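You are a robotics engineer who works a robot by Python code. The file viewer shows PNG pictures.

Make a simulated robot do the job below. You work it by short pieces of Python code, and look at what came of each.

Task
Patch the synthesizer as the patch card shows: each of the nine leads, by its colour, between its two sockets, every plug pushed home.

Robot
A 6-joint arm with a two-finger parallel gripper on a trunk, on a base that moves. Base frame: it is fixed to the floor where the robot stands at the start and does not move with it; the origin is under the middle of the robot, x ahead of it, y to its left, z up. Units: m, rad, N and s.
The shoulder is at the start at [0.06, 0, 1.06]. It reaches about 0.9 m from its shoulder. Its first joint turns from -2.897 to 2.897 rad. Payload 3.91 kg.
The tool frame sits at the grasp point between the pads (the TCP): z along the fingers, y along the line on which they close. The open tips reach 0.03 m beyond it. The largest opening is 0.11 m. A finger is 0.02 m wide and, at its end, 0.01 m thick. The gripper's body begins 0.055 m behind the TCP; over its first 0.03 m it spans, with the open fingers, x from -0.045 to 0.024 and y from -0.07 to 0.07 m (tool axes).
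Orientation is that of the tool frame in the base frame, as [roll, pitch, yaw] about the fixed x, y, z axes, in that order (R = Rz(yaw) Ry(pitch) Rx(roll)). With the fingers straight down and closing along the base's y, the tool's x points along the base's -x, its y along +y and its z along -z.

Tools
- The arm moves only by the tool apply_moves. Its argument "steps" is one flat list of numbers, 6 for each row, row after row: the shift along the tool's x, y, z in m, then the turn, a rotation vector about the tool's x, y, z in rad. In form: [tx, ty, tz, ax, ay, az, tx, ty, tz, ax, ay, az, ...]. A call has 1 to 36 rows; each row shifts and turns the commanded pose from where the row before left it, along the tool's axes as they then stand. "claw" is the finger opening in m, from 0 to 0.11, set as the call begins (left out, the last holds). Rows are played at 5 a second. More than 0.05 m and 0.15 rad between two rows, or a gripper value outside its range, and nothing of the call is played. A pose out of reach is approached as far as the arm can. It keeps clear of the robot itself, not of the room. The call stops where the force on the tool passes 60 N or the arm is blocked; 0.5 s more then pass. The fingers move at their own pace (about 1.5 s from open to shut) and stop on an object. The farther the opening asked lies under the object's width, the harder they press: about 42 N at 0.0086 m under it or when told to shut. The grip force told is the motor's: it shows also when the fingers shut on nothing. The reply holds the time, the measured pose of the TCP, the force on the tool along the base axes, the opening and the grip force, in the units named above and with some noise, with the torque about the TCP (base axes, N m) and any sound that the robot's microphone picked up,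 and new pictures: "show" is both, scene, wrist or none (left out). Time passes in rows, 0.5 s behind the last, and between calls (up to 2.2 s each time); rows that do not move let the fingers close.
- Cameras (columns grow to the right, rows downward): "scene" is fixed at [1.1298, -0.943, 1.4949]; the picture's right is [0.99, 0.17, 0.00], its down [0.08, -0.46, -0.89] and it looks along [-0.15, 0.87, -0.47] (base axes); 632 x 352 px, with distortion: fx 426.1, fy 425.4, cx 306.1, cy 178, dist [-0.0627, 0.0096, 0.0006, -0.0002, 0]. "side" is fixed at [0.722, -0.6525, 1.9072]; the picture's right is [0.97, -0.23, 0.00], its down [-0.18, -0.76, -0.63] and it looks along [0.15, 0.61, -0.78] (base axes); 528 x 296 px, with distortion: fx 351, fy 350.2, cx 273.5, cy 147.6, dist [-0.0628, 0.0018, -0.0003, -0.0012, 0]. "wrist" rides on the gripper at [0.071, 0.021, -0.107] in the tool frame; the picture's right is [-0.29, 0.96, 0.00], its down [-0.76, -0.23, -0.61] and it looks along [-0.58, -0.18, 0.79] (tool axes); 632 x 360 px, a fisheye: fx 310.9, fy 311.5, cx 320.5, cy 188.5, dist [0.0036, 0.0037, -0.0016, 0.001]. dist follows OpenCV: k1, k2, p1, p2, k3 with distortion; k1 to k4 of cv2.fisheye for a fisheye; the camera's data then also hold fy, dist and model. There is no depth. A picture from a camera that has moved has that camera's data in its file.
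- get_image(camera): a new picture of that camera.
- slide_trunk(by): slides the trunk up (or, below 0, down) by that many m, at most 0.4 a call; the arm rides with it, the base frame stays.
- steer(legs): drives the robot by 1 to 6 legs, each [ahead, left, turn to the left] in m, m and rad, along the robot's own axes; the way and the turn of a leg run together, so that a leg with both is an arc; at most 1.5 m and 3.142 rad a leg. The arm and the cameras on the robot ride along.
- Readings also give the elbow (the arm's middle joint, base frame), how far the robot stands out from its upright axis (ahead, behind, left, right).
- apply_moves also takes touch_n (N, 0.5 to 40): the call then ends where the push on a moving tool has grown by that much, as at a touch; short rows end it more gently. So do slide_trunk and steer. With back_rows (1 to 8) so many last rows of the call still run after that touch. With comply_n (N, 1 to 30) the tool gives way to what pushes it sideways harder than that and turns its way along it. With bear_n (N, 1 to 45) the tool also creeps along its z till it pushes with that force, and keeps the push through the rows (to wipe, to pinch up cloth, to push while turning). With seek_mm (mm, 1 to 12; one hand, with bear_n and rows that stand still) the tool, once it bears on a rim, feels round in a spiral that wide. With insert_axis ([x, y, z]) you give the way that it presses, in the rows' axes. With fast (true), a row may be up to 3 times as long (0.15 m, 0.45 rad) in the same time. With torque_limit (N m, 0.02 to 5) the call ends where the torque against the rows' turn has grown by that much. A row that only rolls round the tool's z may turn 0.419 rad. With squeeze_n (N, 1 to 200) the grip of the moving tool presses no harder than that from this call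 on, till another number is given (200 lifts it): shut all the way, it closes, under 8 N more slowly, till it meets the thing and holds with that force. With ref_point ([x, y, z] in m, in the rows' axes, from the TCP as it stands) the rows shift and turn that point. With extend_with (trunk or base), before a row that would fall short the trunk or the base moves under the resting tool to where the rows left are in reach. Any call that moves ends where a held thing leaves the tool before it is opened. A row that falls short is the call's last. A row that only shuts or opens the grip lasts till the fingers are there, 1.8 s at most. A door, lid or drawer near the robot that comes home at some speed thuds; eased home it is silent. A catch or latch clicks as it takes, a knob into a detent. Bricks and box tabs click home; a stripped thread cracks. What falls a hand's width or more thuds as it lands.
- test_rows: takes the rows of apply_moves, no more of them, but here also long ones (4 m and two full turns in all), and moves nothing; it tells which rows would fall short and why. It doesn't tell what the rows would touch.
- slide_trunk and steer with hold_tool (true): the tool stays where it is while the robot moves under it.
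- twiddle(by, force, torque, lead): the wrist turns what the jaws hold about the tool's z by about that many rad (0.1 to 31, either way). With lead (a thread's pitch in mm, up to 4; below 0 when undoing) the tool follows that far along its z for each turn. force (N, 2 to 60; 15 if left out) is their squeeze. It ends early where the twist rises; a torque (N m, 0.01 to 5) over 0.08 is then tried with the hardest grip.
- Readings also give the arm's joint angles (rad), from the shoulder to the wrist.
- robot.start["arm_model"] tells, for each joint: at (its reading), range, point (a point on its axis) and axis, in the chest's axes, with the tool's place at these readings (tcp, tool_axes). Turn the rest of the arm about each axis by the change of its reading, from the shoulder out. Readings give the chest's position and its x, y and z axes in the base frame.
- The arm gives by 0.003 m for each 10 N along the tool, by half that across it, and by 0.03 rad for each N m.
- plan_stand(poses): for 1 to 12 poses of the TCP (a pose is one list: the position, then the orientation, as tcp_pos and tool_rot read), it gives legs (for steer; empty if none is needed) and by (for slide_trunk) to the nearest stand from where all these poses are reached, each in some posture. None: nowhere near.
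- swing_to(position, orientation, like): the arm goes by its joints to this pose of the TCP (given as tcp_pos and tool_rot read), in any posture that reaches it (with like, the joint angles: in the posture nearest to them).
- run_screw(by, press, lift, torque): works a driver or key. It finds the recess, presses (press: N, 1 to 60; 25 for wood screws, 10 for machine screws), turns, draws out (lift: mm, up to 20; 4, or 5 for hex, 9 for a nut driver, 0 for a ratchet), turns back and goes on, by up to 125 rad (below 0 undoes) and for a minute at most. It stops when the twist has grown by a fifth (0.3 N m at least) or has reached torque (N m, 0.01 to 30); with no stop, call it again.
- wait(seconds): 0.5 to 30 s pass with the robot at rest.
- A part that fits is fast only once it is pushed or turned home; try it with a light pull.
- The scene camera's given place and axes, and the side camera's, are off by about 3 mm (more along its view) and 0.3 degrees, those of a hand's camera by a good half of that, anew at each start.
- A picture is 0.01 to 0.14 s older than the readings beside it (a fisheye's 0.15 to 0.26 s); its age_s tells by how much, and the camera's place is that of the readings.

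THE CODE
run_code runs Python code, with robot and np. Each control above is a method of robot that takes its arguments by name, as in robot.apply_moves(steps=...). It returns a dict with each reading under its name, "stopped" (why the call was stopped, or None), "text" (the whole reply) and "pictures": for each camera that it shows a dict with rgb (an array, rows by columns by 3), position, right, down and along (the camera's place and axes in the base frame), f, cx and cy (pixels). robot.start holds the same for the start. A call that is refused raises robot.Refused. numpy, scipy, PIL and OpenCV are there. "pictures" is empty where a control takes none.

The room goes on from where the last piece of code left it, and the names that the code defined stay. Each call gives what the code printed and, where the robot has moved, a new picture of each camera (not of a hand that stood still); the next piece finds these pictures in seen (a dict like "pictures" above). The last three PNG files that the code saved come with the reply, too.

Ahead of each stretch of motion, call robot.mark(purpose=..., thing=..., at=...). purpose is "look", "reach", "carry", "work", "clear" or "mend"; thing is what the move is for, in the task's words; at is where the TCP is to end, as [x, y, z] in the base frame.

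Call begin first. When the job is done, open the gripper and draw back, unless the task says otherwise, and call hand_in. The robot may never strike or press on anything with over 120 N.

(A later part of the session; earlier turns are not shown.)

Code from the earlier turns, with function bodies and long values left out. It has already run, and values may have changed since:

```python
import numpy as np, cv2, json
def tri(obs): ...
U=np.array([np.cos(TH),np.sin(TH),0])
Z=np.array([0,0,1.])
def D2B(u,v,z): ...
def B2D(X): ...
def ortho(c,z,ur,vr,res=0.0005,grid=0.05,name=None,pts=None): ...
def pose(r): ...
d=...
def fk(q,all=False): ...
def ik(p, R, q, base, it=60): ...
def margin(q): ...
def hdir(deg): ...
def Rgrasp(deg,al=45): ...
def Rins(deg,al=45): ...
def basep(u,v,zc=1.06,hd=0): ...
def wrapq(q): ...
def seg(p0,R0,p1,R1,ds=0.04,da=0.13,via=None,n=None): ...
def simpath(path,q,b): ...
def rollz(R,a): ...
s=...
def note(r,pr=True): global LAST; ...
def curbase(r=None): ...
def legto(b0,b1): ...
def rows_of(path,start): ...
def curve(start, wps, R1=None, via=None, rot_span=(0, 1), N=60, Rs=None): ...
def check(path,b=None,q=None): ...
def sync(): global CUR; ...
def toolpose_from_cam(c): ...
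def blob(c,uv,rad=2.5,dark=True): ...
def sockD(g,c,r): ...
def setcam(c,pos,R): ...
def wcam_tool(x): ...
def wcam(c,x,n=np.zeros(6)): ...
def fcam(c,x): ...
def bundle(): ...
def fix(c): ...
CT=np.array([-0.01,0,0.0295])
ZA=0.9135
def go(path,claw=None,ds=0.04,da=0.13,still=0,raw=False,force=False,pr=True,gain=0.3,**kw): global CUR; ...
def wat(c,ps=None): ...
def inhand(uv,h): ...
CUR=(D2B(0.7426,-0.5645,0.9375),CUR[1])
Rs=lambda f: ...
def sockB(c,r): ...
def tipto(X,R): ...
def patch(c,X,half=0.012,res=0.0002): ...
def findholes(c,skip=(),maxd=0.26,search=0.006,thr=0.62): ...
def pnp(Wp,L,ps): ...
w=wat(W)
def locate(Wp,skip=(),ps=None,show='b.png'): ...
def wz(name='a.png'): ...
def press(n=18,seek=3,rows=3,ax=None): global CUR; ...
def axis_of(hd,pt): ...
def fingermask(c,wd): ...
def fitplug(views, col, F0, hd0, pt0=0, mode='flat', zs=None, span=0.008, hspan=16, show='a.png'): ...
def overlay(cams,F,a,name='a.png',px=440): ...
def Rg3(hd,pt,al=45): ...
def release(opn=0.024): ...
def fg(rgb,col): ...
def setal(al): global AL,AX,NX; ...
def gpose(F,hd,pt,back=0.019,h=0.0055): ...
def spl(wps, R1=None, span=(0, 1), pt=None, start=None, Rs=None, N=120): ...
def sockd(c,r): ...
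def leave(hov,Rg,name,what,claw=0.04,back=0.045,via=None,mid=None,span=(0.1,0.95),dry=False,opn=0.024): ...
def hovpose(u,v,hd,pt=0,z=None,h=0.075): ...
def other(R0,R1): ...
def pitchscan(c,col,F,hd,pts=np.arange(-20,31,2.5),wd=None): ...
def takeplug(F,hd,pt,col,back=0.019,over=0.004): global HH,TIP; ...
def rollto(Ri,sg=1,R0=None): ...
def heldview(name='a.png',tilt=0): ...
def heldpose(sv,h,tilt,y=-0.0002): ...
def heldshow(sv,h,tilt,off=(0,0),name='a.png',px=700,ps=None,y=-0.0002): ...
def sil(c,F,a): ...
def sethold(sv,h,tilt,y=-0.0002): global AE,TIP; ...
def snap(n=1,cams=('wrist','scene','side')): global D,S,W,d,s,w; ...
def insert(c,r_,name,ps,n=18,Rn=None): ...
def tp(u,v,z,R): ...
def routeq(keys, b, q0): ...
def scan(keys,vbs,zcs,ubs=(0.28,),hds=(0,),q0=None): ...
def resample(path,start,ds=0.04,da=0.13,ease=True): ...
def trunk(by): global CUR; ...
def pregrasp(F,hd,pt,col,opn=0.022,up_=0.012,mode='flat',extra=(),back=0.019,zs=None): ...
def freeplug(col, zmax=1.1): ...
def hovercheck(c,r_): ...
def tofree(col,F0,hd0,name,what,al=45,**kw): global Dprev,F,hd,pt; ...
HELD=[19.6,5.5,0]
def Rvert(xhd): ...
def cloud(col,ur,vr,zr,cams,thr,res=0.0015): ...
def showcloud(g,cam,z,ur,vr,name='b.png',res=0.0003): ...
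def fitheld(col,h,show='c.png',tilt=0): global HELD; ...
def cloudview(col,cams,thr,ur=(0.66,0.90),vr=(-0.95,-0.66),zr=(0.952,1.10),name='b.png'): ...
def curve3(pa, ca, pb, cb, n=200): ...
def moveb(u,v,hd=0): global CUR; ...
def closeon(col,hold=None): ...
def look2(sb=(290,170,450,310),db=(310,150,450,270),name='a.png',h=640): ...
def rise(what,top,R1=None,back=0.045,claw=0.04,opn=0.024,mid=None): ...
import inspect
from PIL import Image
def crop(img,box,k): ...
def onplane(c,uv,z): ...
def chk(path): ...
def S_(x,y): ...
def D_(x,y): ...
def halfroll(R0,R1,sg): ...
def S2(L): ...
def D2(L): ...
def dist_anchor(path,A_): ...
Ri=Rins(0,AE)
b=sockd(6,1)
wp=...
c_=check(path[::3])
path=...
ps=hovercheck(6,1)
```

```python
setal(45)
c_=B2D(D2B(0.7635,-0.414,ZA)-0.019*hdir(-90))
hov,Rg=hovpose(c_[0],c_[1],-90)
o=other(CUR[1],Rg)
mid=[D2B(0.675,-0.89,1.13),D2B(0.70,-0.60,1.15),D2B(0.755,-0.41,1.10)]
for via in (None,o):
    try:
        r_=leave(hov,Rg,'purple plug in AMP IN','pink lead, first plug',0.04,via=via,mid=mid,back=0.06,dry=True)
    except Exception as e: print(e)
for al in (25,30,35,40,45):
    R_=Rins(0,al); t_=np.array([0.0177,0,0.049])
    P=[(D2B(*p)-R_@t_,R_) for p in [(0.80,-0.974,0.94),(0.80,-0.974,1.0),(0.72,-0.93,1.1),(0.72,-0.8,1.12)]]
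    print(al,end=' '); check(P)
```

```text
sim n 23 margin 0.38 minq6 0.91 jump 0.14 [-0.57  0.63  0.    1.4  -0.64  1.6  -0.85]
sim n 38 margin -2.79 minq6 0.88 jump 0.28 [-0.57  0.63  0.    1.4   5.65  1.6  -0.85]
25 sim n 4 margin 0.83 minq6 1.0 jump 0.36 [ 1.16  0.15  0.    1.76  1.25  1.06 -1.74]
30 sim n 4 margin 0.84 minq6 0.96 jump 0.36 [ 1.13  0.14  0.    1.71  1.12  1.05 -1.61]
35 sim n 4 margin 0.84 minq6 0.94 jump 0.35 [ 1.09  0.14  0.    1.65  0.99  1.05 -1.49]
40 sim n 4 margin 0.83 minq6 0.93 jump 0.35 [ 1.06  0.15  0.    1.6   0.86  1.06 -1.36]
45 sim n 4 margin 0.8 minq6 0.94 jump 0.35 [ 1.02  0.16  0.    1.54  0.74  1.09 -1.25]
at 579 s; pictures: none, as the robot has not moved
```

```python
leave(hov,Rg,'purple plug in AMP IN','pink lead, first plug',0.04,via=None,mid=mid,back=0.065,opn=0.02)
F,hd,pt=fitplug([(w,0.04)],'pink',(0.7635,-0.414,ZA),-90,0,'flat',None,0.008,16)
look2(name='b.png')
```

```text
sim n 23 margin 0.38 minq6 0.91 jump 0.15 [-0.57  0.63  0.    1.4  -0.64  1.6  -0.85]
sim n 1 margin 1.12 minq6 0.89 jump 0.01 [ 1.06  0.77  0.    1.31  1.08  0.89 -1.71]
   err mm [ 0.1 -0.2 -1.3] deg [ 0.03  0.09 -0.08]
sim n 23 margin 0.38 minq6 0.91 jump 0.15 [-0.57  0.63  0.    1.4  -0.64  1.6  -0.85]
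t 585.2 tcpD [ 0.7651 -0.3813  1.0081] F [-0.3, -0.3, 0.3] M [-0.01, -0.01, -0.02] w 0.0402 0.1 q [-0.578, 0.632, 0.0, 1.407, -0.637, 1.597, -0.843] stop None
   | joints allow a turn about the tool's z of: [3.84, -2.094]
   err mm [ 1.6 -0.1 -2.8] deg [-0.16 -0.23  0.11]
plug front [ 0.7606 -0.4161  0.9135] heading -88.0 pitch 0.0 score 10.4
at 585 s; pictures: scene, wrist, side, a.png, b.png
```

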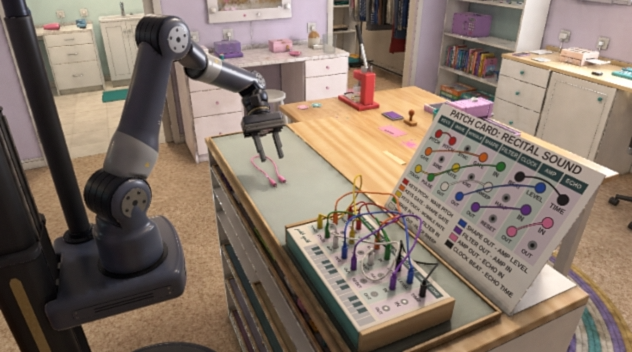

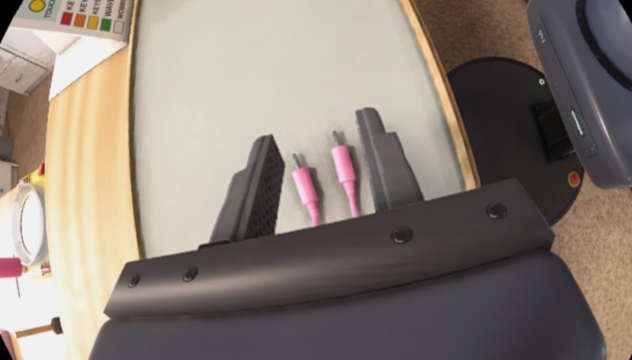

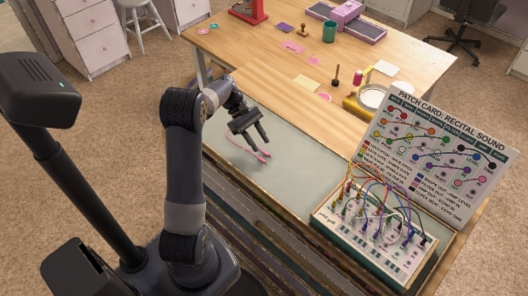

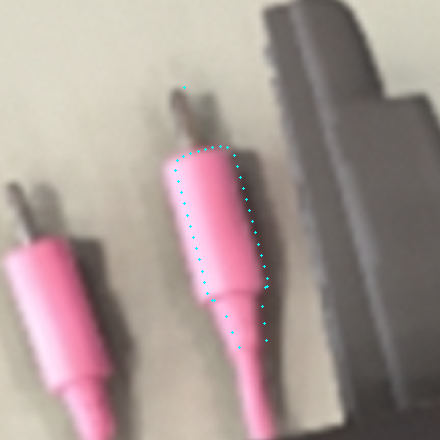

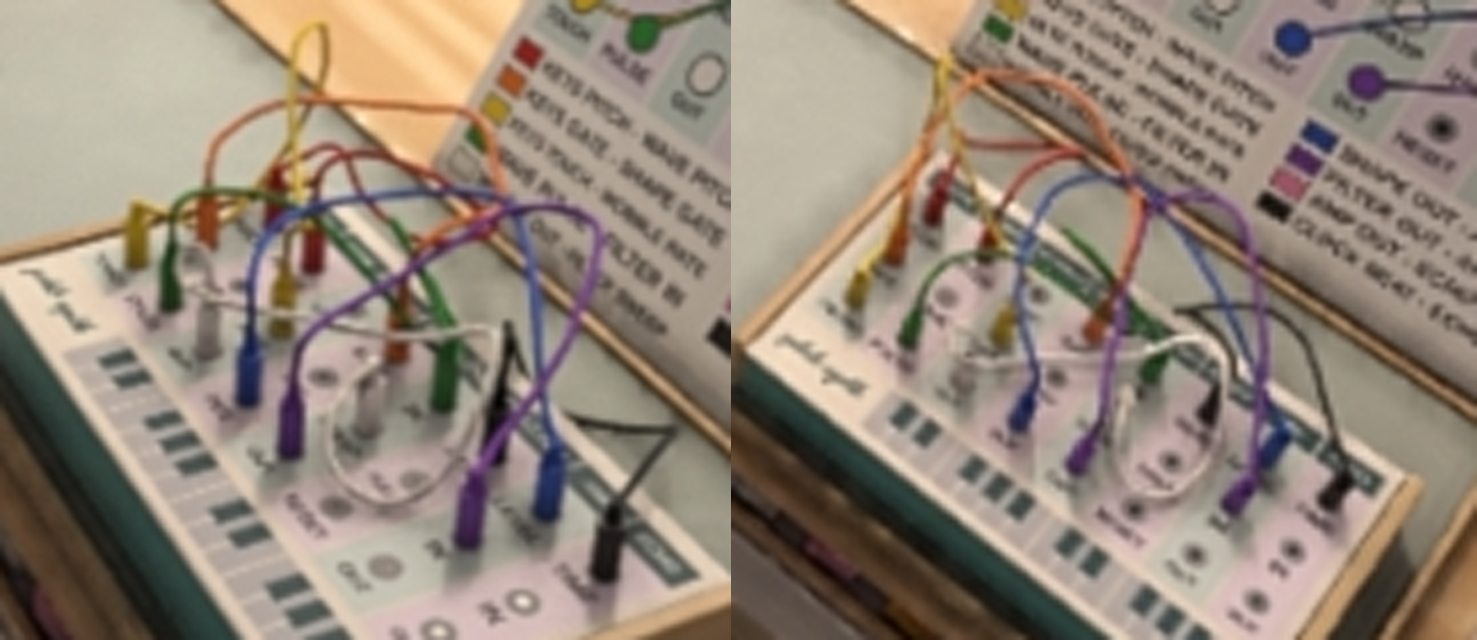

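```python
F=F+0.001*U; hd=-87
robot.mark(purpose='reach',thing='pink lead, first plug',at=[float(x) for x in gpose(F,hd,0)[0]])
F1,hd1,pt1=pregrasp(F,hd,0,'pink',0.021)
print(np.linalg.norm(F1-F),hd1-hd)
```

```text
sim n 5 margin 0.43 minq6 1.44 jump 0.06 [-0.58  0.71  0.    1.5  -0.66  1.44 -0.78]
   err mm [ 0.9 -0.5 -1.1] deg [ 0.08 -0.17  0.11]
plug front [ 0.7624 -0.4152  0.9135] heading -88.0 pitch 0.0 score 14.0
0.001216799702824957 -0.9728212738660886
at 587 s; pictures: scene, wrist, side, a.png
```

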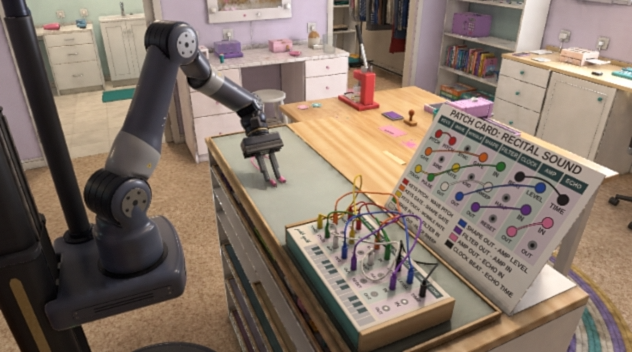

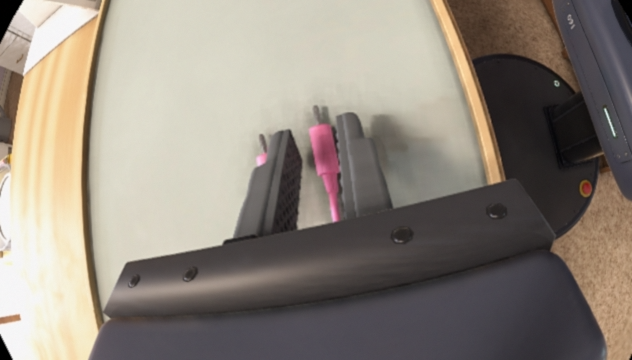

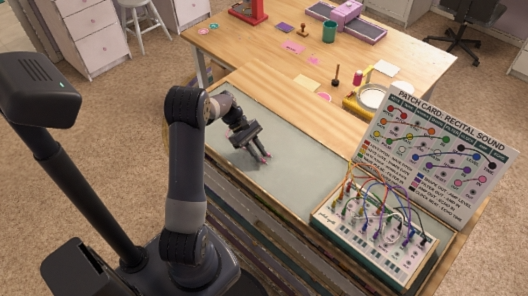

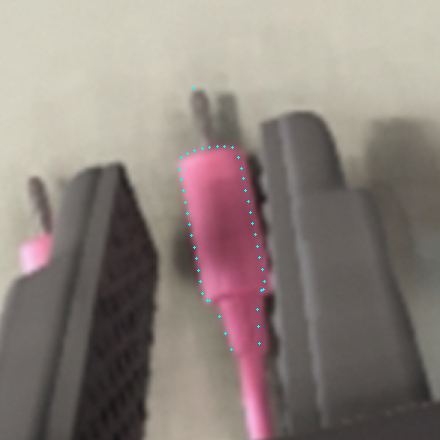

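```python
ok=takeplug(F1-0.0004*U,hd1,0,'pink'); print(ok,HELD,AE)
```

```text
sim n 9 margin 0.57 minq6 1.42 jump 0.02 [-0.58  0.74  0.    1.49 -0.66  1.42 -0.75]
t 588.8 tcpD [ 0.7609 -0.3831  0.9361] F [-0.1, -0.4, -0.4] M [-0.03, 0.03, -0.01] w 0.0213 0.6 q [-0.585, 0.733, 0.0, 1.497, -0.656, 1.428, -0.747] stop stopped in row 7: the force on the tool changed by as much as was asked; the commanded pose now lies on the row's line, as far along as the tool got
   | joints allow a turn about the tool's z of: [3.665, -2.269]
   | stopped in row 7: the force on the tool changed by as much as was asked; the commanded pose now lies on the row's line, as far along as the tool got
   err mm [ 0.  -0.7  3.7] deg [ 0.01 -0.07  0.05]
touch at mm 0.18107113697463095
sim n 1 margin 0.58 minq6 1.43 jump 0.01 [-0.58  0.74  0.    1.49 -0.66  1.43 -0.75]
t 589.8 tcpD [ 0.761  -0.383   0.9365] F [0.6, 1.1, -0.2] M [0.02, 0.02, 0.03] w 0.0106 41.8 q [-0.585, 0.733, 0.0, 1.496, -0.656, 1.431, -0.747] stop None
   | mean force: [-0.14, 0.09, -0.03]
   | joints allow a turn about the tool's z of: [3.665, -2.269]
   err mm [ 0.4 -0.2  0.4] deg [ 0.01 -0.05  0.03]
held: front 18.5 mm, y -0.08 mm, yaw 0.6 deg, score 4.9
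True [np.float64(18.29520414749784), 5.5, 0] 45
at 590 s; pictures: scene, wrist, side, c.png
```

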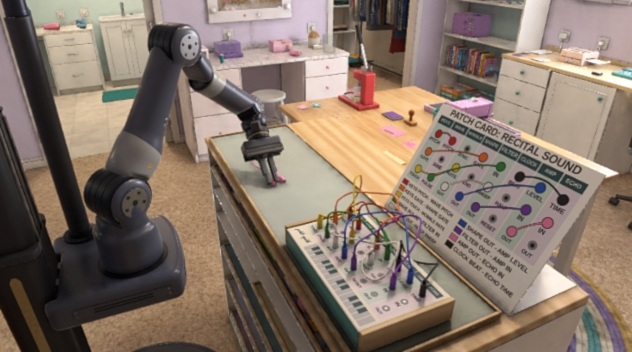

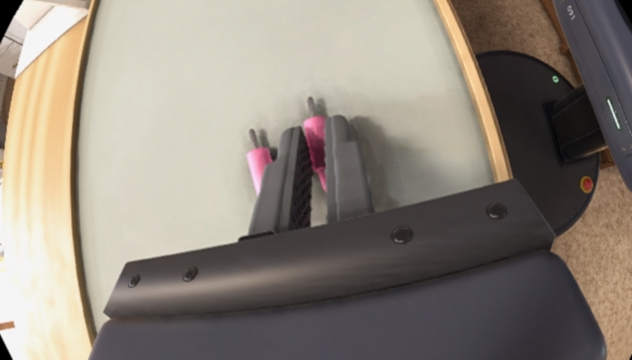

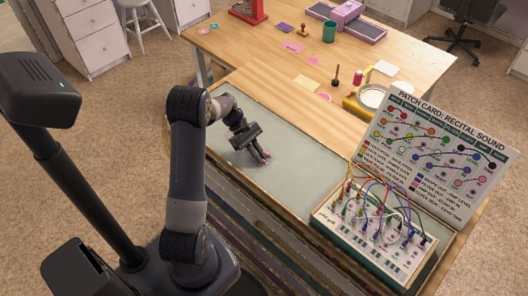

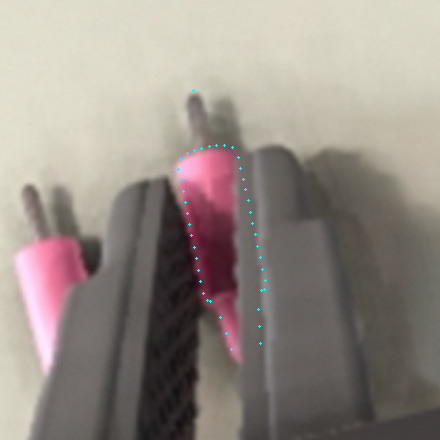

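```python
HELD[0]=18.2;HELD[1]=5.0;sethold(*HELD)
Ri=Rins(0,AE)
a=sockd(6,2)
robot.mark(purpose='carry',thing='pink lead, first plug to AMP OUT',at=[float(x) for x in tp(a[0],a[1],a[2]+0.007,Ri)[0]])
path=spl([(0.762,-0.425,0.96),(0.765,-0.415,1.08),(0.765,-0.43,1.19),(0.755,-0.50,1.255)],Ri,(0.12,1.0))
chk(path)
c_=check(path[::3])
if c_[1]>0.2:
    go(path,ds=0.025)
    snap()
    freeplug('pink')
```

```text
sim n 41 margin 0.48 minq6 1.1 jump 0.04 [ 0.02 -0.21  0.    1.46  0.01  1.1  -0.02]
margin 0.48 minq5 1.10 jump 0.04 qend [ 0.02 -0.21  0.    1.46  0.01  1.1  -0.02]
sim n 40 margin 0.48 minq6 1.12 jump 0.04 [-0.01 -0.19  0.    1.45 -0.01  1.12 -0.02]
sim n 20 margin 0.48 minq6 1.1 jump 0.08 [ 0.02 -0.21  0.    1.46  0.01  1.1  -0.02]
t 594.7 tcpD [ 0.7325 -0.5     1.3008] F [-0.1, 0.3, -0.6] M [-0.02, -0.01, 0.01] w 0.0106 41.8 q [0.01, -0.213, 0.0, 1.47, 0.005, 1.1, -0.007] stop None
   | joints allow a turn about the tool's z of: [2.967, -2.967]
   err mm [ 0.4 -0.2  0. ] deg [-0.04 -0.13 -0.11]
free plug [ 0.7961 -0.4741  0.964 ] offset from held tip [ 0.041  0.026 -0.291]
at 597 s; pictures: scene, wrist, side, a.png
```

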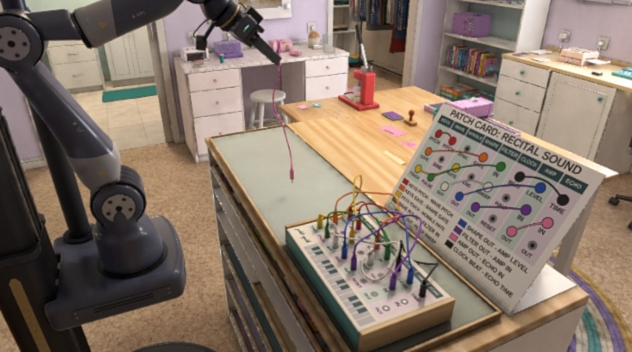

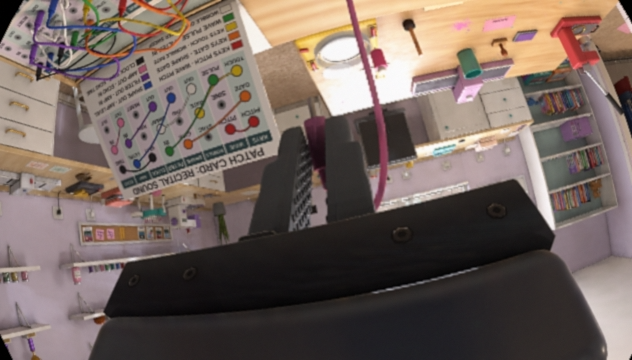

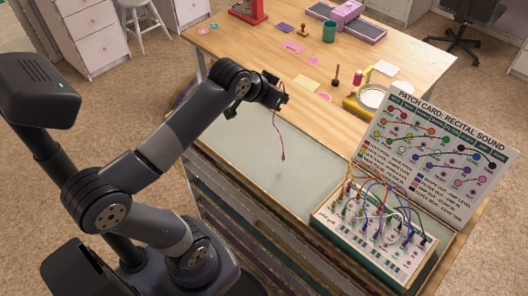

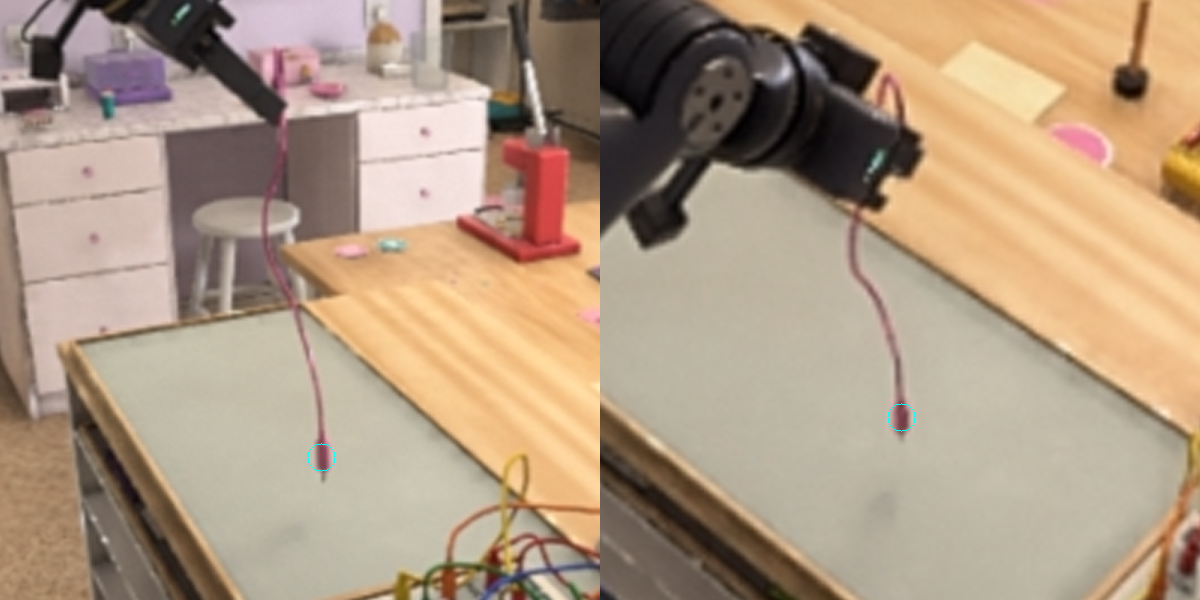

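```python
p2=spl([(0.738,-0.555,1.24),(0.73,-0.585,1.205),(0.727,-0.635,1.155),(0.722,-0.73,1.08),(0.722,-0.83,1.02),(0.730,-0.905,0.983),(a[0]-0.011,a[1]+0.001,0.967),(a[0],a[1],a[2]+0.007)],Ri)
go(p2,ds=0.02,still=2)
ps=hovercheck(6,2)
```

```text
sim n 30 margin 0.86 minq6 0.91 jump 0.09 [ 1.09  0.68  0.    1.33  0.9   0.93 -1.58]
t 599.2 tcpD [ 0.7038 -0.6147  1.2168] F [0.0, -0.4, -1.1] M [0.01, 0.0, 0.04] w 0.0106 42.6 q [0.543, -0.227, 0.0, 1.73, 0.454, 0.979, -0.665] stop None
   | out of reach, approached as far as the arm can: row 9 (row 9: the arm would meet the robot's body; short by 0.012 m and 0.0 rad)
   | joints allow a turn about the tool's z of: [0.0, -2.269]
   err mm [-36.2 320.7 210.5] deg [-0.04 -0.13 -0.11]
Traceback (most recent call last):
  File "code22", line 7, in locate
    ps=pnp(Wp,best,ps0)
  File "code21", line 22, in pnp
    s_=least_squares(f,np.zeros(6),x_scale=0.001,loss='cauchy',f_scale=2)
  File "code21", line 21, in <lambda>
    f=lambda x:np.r_[((proj(wat(Wp,ps_(x)),Xs)-uv)/0.25).ravel(),x[:3]/0.004,x[3:]/0.004]
                       ~~~~^^^^^^^^^^^^^^^^^^^
  File "code2", line 9, in proj
    X=np.atleast_2d(np.array(X,float)); p=(X-c['position'])@camR(c)
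                                           ~^~~~~~~~~~~~~~
ValueError: operands could not be broadcast together with shapes (1,0) (3,)
at 599 s; pictures: scene, wrist, side
```

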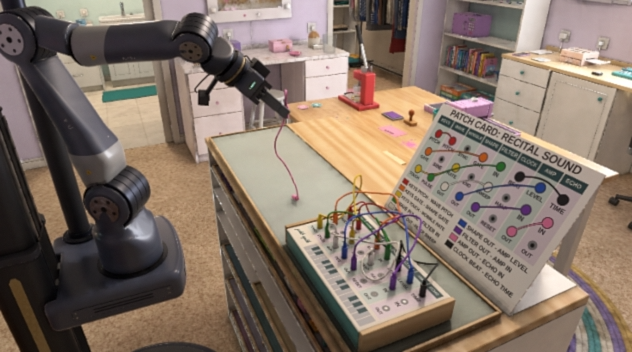

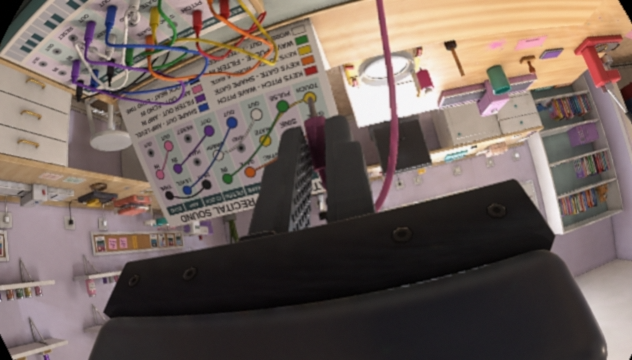

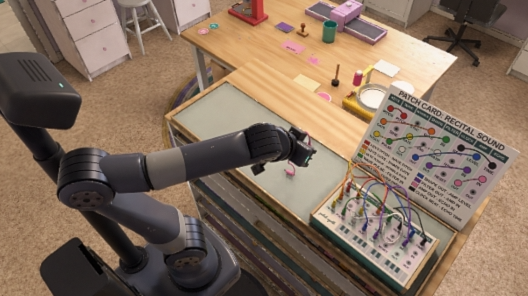

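```python
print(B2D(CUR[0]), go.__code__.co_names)
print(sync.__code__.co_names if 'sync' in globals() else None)
snap()
A=crop(s['rgb'],(270,165,320,215),10); B=crop(d['rgb'],(270,150,320,200),10)
im=Image.new('RGB',(1000,500)); im.paste(A,(0,0)); im.paste(B,(500,0)); im.save('a.png')
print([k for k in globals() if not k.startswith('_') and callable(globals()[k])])
```

```text
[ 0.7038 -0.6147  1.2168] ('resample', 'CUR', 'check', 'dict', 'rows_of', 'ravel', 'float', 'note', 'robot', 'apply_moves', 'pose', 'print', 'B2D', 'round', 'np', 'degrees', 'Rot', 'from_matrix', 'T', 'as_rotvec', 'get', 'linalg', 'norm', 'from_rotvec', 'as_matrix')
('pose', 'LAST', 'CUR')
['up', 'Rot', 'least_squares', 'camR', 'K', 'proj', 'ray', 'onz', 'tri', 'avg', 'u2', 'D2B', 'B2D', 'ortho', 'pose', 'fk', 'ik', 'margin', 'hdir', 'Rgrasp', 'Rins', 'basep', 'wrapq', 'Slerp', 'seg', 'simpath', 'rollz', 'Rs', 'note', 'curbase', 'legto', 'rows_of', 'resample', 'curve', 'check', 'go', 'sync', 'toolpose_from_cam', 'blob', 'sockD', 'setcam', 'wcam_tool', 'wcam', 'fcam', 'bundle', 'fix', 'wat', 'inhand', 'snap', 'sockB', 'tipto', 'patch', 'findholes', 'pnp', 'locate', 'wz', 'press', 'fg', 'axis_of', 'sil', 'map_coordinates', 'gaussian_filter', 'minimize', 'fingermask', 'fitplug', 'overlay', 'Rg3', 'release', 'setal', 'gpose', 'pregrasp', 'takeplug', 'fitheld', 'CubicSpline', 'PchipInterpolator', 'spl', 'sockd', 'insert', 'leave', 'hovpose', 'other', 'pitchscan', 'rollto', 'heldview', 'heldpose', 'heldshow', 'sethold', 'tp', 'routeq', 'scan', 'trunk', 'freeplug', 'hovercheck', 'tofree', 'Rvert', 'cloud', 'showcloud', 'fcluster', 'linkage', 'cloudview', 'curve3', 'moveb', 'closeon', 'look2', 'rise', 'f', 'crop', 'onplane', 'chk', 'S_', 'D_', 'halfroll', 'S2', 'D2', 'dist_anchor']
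at 599 s; pictures: a.png
```

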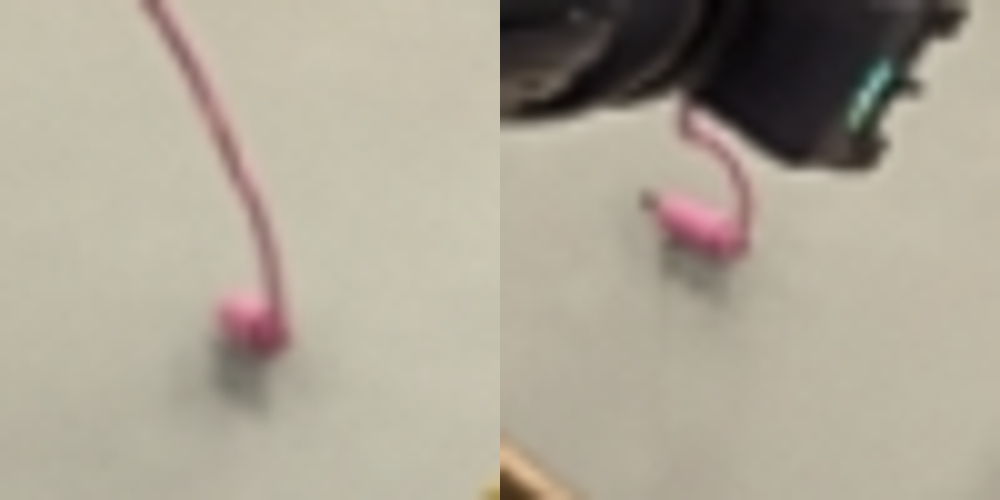

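```python
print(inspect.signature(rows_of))
p2=spl([(0.742,-0.655,1.145),(0.738,-0.74,1.085),(0.726,-0.83,1.025),(0.730,-0.905,0.99)],Ri)
P=resample(p2,CUR,0.02,0.13)
try:
    rows=rows_of(P,CUR)
except Exception as e:
    print(e); rows=rows_of(CUR,P)
r=robot.test_rows(steps=[float(x) for x in np.ravel(rows)])
print(r['text'])
```

```text
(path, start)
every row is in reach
at 599 s; pictures: scene, wrist, side
```

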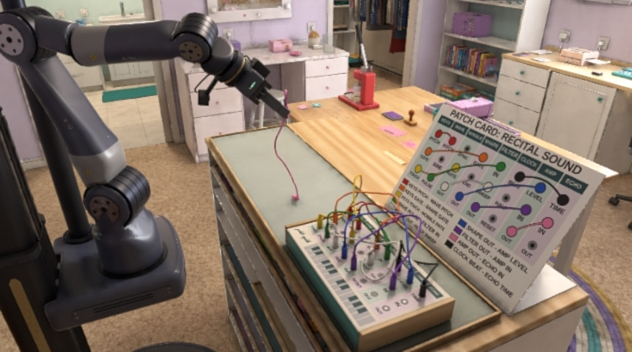

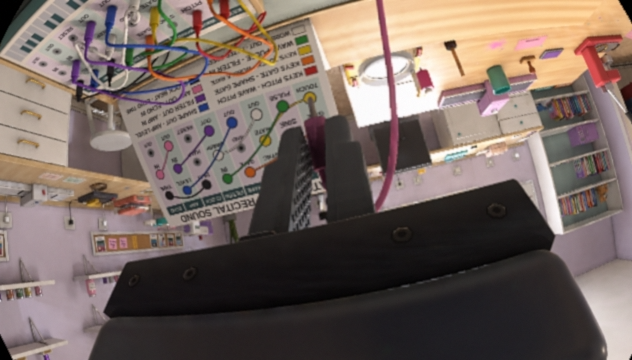

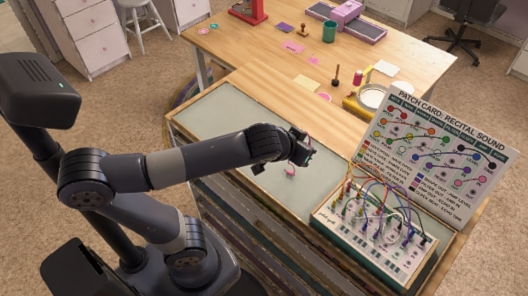

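```python
def testp(path,ds=0.02):
    P=resample(path,CUR,ds,0.13); t=robot.test_rows(steps=[float(x) for x in np.ravel(rows_of(P,CUR))])['text']; print(len(P),t); return 'every row is in reach' in t
p2=spl([(0.741,-0.652,1.147),(0.729,-0.73,1.085),(0.715,-0.82,1.028),(0.724,-0.90,0.99)],Ri)
if testp(p2):
    go(p2,ds=0.02)
    snap(); look2()
```

```text
20 every row is in reach
sim n 20 margin 0.89 minq6 0.91 jump 0.08 [ 1.13  0.52  0.    1.49  0.9   0.96 -1.6 ]
t 604.0 tcpD [ 0.7024 -0.9009  1.037 ] F [0.0, -0.1, -0.3] M [-0.02, 0.01, 0.02] w 0.0106 41.5 q [1.126, 0.517, 0.0, 1.494, 0.897, 0.953, -1.6] stop None
   | joints allow a turn about the tool's z of: [4.538, -1.396]
   err mm [ 1.3 -1.1  1.2] deg [ 0.01  0.03 -0.15]
at 605 s; pictures: scene, wrist, side, a.png
```

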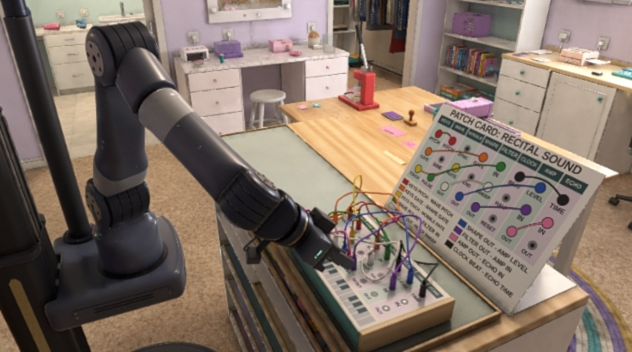

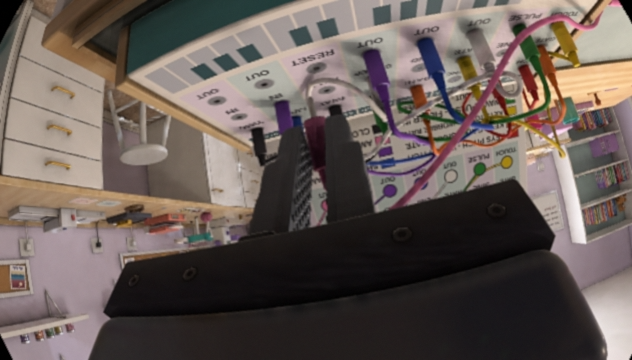

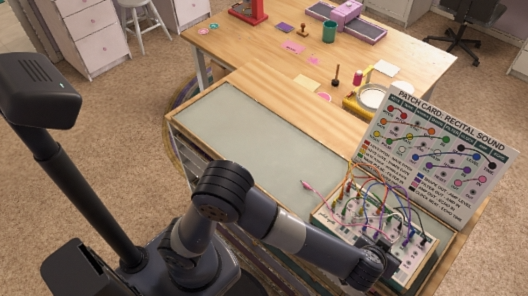

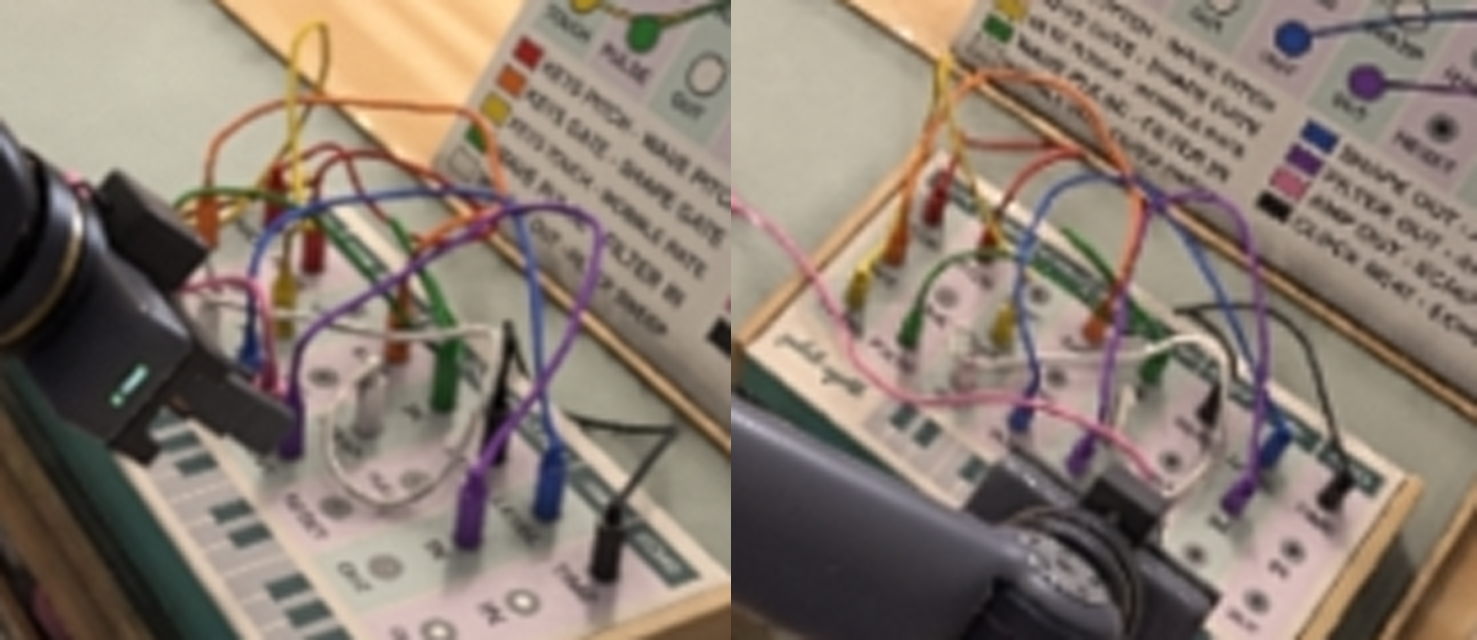

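```python
p2=spl([(0.736,-0.922,0.973),(a[0]-0.010,a[1]+0.002,0.964),(a[0],a[1],a[2]+0.007)],Ri)
go(p2,ds=0.012,still=2)
ps=hovercheck(6,2)
```

```text
sim n 8 margin 1.05 minq6 0.93 jump 0.03 [ 1.09  0.68  0.    1.33  0.9   0.93 -1.58]
t 606.8 tcpD [ 0.7434 -0.937   1.0079] F [-0.3, 0.4, 0.5] M [-0.01, 0.04, 0.03] w 0.0106 41.8 q [1.086, 0.675, 0.0, 1.339, 0.901, 0.923, -1.574] stop None
   | mean force: [0.07, -0.25, 0.06]
   | joints allow a turn about the tool's z of: [4.538, -1.396]
   err mm [ 3.4 -1.6  1.6] deg [ 0.01  0.03 -0.15]
pnp n 4 shift mm [ 1.12 -0.69  0.45] rot deg [ 0.02 -0.05  0.03] res [0.  0.  0.1 0. ]
pnp n 4 shift mm [ 0.99 -0.7   0.42] rot deg [ 0.03 -0.07  0.01] res [0.  0.1 0.1 0. ]
tip-socket mm [ 2.0573 -1.1653  7.9237]
at 609 s; pictures: scene, wrist, side, b.png, a.png
```

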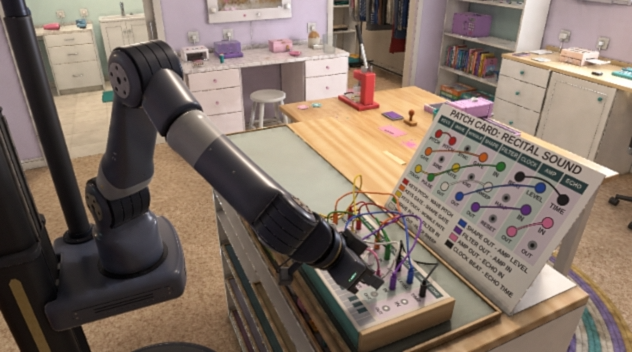

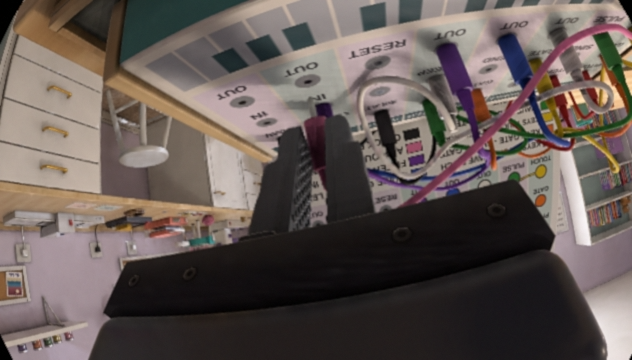

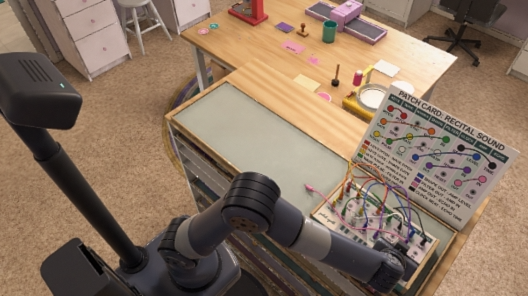

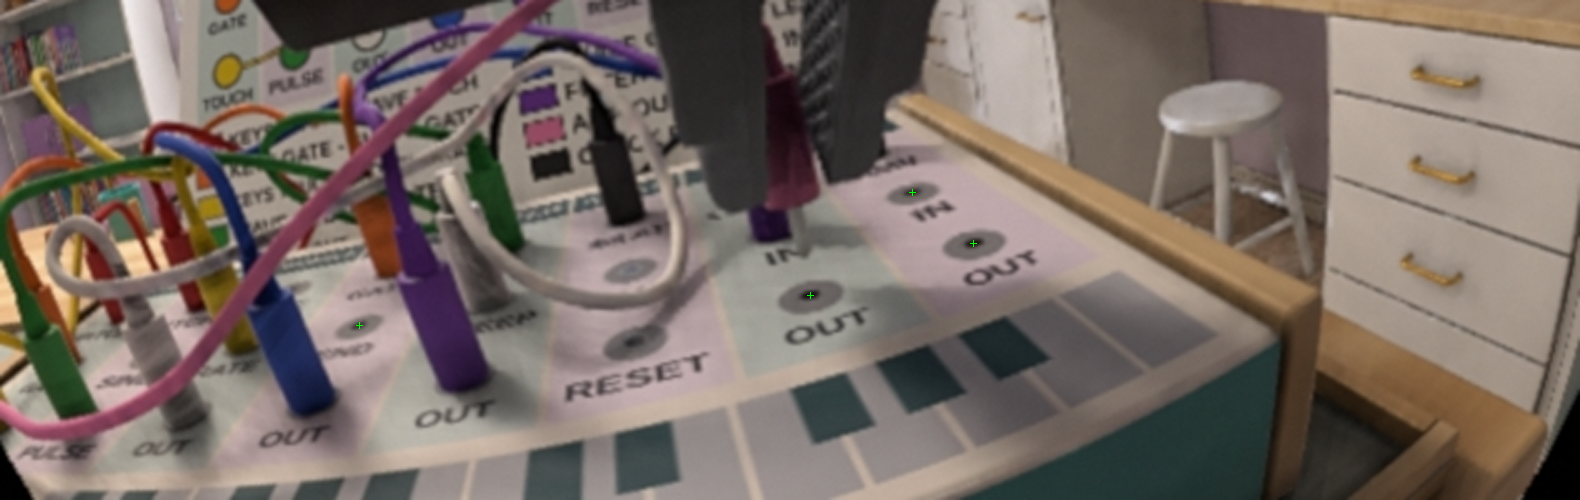

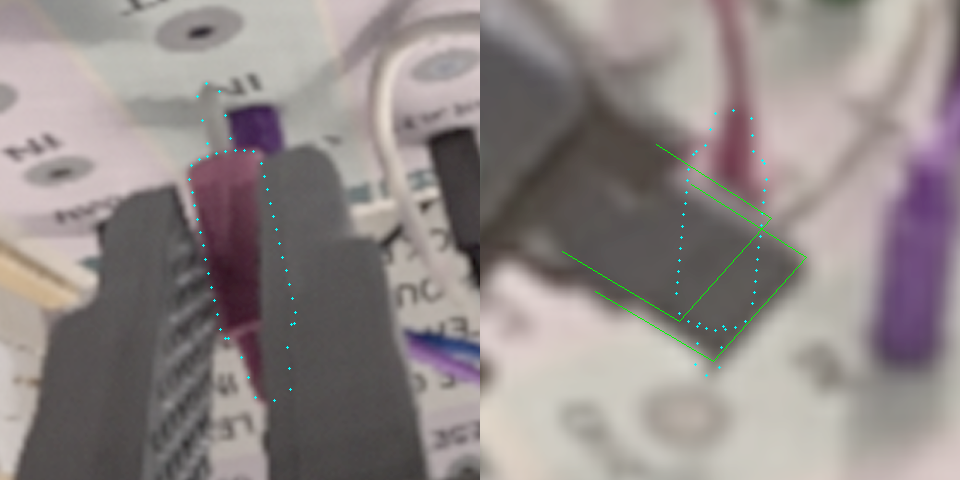

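```python
insert(6,2,'pink plug into AMP OUT',ps)
ortho(d,ZA,(0.66,0.90),(-0.82,-0.52),res=0.0003,name='b.png')
A=crop(s['rgb'],(280,185,340,245),9); B=crop(d['rgb'],(295,170,345,220),10)
im=Image.new('RGB',(1040,540)); im.paste(A,(0,0)); im.paste(B,(540,0)); im.save('a.png')
```

```text
sim n 2 margin 1.09 minq6 0.91 jump 0.02 [ 1.09  0.69  0.    1.34  0.91  0.91 -1.6 ]
   err mm [1.  0.5 0.3] deg [-0.03 -0.   -0.16]
t 614.8 tcpD [ 0.7384 -0.9352  0.984 ] F [-1.7, 0.8, 0.6] M [0.04, 0.05, 0.03] w 0.0106 42.4 q [1.103, 0.705, 0.0, 1.389, 1.007, 0.892, -1.71] stop stopped in row 3: it sank and bears again, or is held from two sides; the commanded pose is now the measured one
   | mean force: [-0.7, -0.6, 6.94]
   | joints allow a turn about the tool's z of: [4.712, -1.222]
   | the tool went since the first touch: [-0.0007, -0.0008, -0.0071]
   | heard: snap
   | stopped in row 3: it sank and bears again, or is held from two sides; the commanded pose is now the measured one
moved mm [ -1.6054  -0.9761 -15.7   ]
no pnp operands could not be broadcast together with shapes (1,0) (3,)
at 615 s; pictures: scene, wrist, side, b.png, a.png
```

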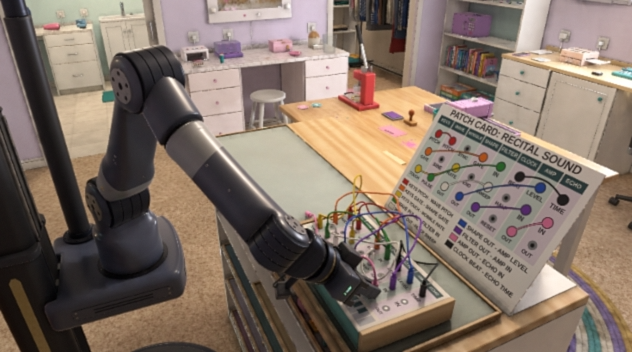

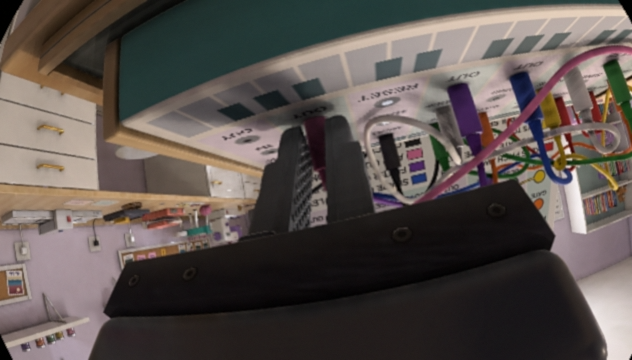

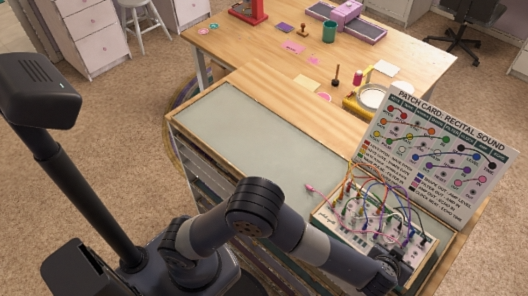

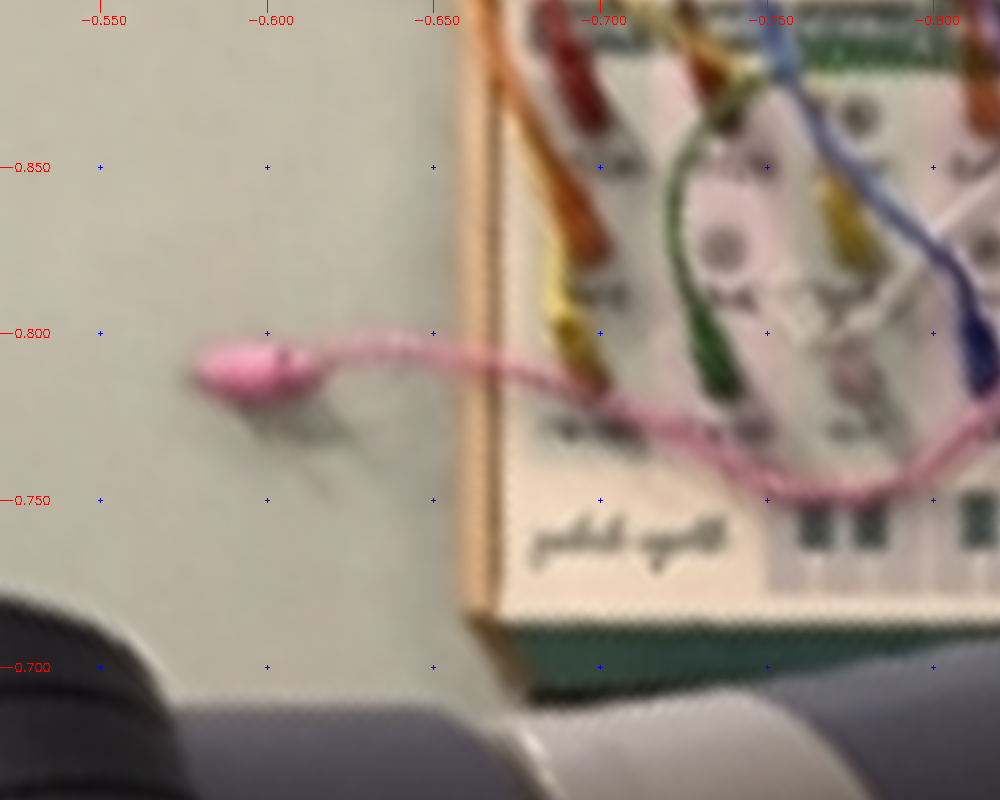

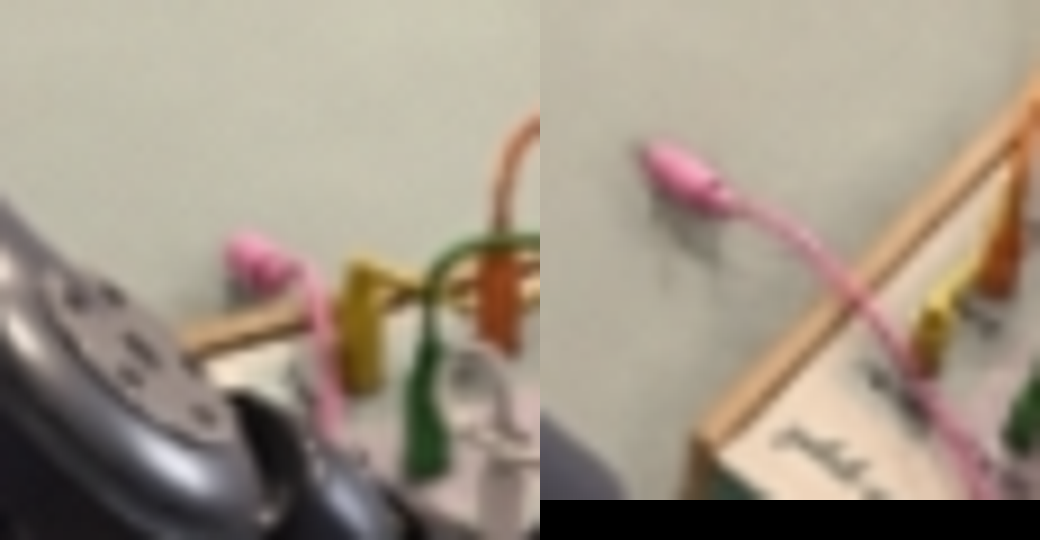

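```python
for nm,ob in [('front',[(s,(280+243/9-.5,185+250/9-.5)),(d,(295+(655-540)/10-.5,170+158/10-.5))]),('rel',[(s,(280+272/9-.5,185+270/9-.5)),(d,(295+(727-540)/10-.5,170+203/10-.5))])]:
    X,res=tri(ob); print(nm,B2D(X),res)
F,hd,pt=fitplug([(d,None),(s,None)],'pink',(0.786,-0.585,0.917),82,30,'rest',None,0.006,16)
Fb,hdb,ptb=fitplug([(d,None),(s,None)],'pink',B2D(F),hd,pt,'free',None,0.004,10,show='b.png')
```

```text
front [ 0.7875 -0.5834  0.9137] [array([-0.04,  0.02]), array([ 0.02, -0.02])]
rel [ 0.7812 -0.6175  0.9292] [array([ 0.08, -0.05]), array([-0.05,  0.06])]
plug front [ 0.7859 -0.5875  0.9144] heading 80.4 pitch 22.1 score 32.0
plug front [ 0.787  -0.5868  0.9124] heading 78.4 pitch 24.6 score 32.2
at 615 s; pictures: a.png, b.png
```

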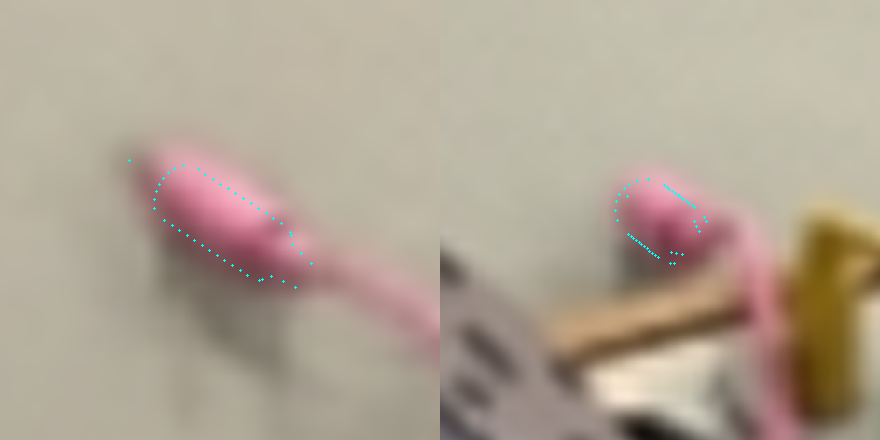

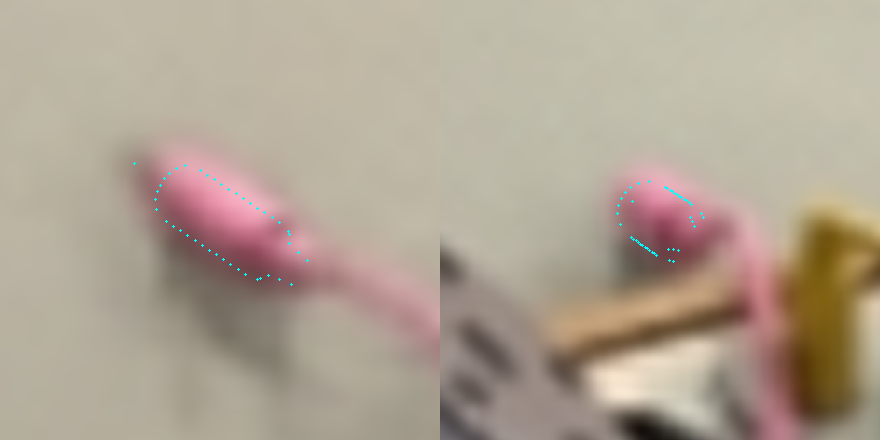

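```python
setal(44)
F=D2B(0.7865,-0.586,0.9148); hd=80; pt=23
pg,Rg=gpose(F,hd,pt)
hov=pg+Z*0.065-Rg[:,2]*0.0
print(B2D(pg),B2D(pg+Rg@CT),Rg[:,2])
for x in (-0.045,):
    for y in (-0.07,0.07):
        for z in (-0.055,-0.085): print(np.round(B2D(pg+Rg@np.array([x,y,z])),3))
mid=[D2B(0.68,-0.90,1.12),D2B(0.735,-0.70,1.14)]
r_=leave(hov,Rg,'pink plug in AMP OUT','pink lead, second plug',0.04,mid=mid,back=0.055,dry=True)
check([(hov,Rg),(pg,Rg)]);
print(type(r_),len(r_),[len(x) for x in r_])
```

```text
[ 0.7829 -0.6066  0.9483] [ 0.7831 -0.6053  0.9172] [-0.1429  0.3286 -0.9336]
[ 0.703 -0.655  0.984]
[ 0.701 -0.666  1.012]
[ 0.841 -0.679  0.984]
[ 0.839 -0.69   1.012]
sim n 21 margin 0.65 minq6 0.92 jump 0.22 [0.43 0.49 0.   1.46 0.37 1.31 1.21]
sim n 2 margin 0.7 minq6 1.14 jump 2.92 [0.43 0.58 0.   1.54 0.39 1.14 1.14]
<class 'list'> 21 [7, 7, 7, 7, 7, 7, 7, 7, 7, 7, 7, 7, 7, 7, 7, 7, 7, 7, 7, 7, 7]
at 615 s; pictures: none, as the robot has not moved
```

```python
print(np.round(np.array(r_)[:,:2].T,2))
Dprev=d; Sprev=s
leave(hov,Rg,'pink plug in AMP OUT','pink lead, second plug',0.04,mid=mid,back=0.055,opn=0.022)
F2,hd2,pt2=fitplug([(w,0.04),(Dprev,None)],'pink',B2D(F),hd,pt,'rest',None,0.004,8)
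Image.fromarray(w['rgb']).resize((1264,720),Image.BICUBIC).save('b.png')
overlay([w,s,Dprev],F,axis_of(hd,pt),'c.png')
```

```text
[[1.12 1.18 1.17 1.14 1.09 1.04 0.99 0.93 0.87 0.81 0.76 0.7  0.65 0.61 0.57 0.53 0.5  0.48 0.46 0.44 0.43]
 [0.69 0.62 0.54 0.47 0.41 0.36 0.32 0.29 0.27 0.26 0.26 0.27 0.28 0.3  0.32 0.35 0.38 0.42 0.46 0.48 0.49]]
sim n 21 margin 0.65 minq6 0.92 jump 0.22 [0.43 0.49 0.   1.46 0.37 1.31 1.21]
sim n 1 margin 1.11 minq6 0.9 jump 0.01 [ 1.1   0.72  0.    1.37  1.    0.9  -1.7 ]
   err mm [ 0.2 -1.  -0.8] deg [ 0.19 -0.08  0.07]
sim n 21 margin 0.65 minq6 0.92 jump 0.22 [0.42 0.49 0.   1.46 0.37 1.3  1.21]
t 621.0 tcpD [ 0.7848 -0.6056  1.0141] F [0.9, -0.3, 0.3] M [-0.02, 0.03, 0.04] w 0.0403 0.1 q [0.419, 0.483, 0.0, 1.463, 0.368, 1.302, 1.215] stop None
   | joints allow a turn about the tool's z of: [1.745, -4.189]
   err mm [2.  1.  0.8] deg [-0.07 -0.06 -0.3 ]
plug front [ 0.7839 -0.5857  0.9146] heading 83.3 pitch 23.3 score 24.6
at 621 s; pictures: scene, wrist, side, a.png, b.png, c.png
```

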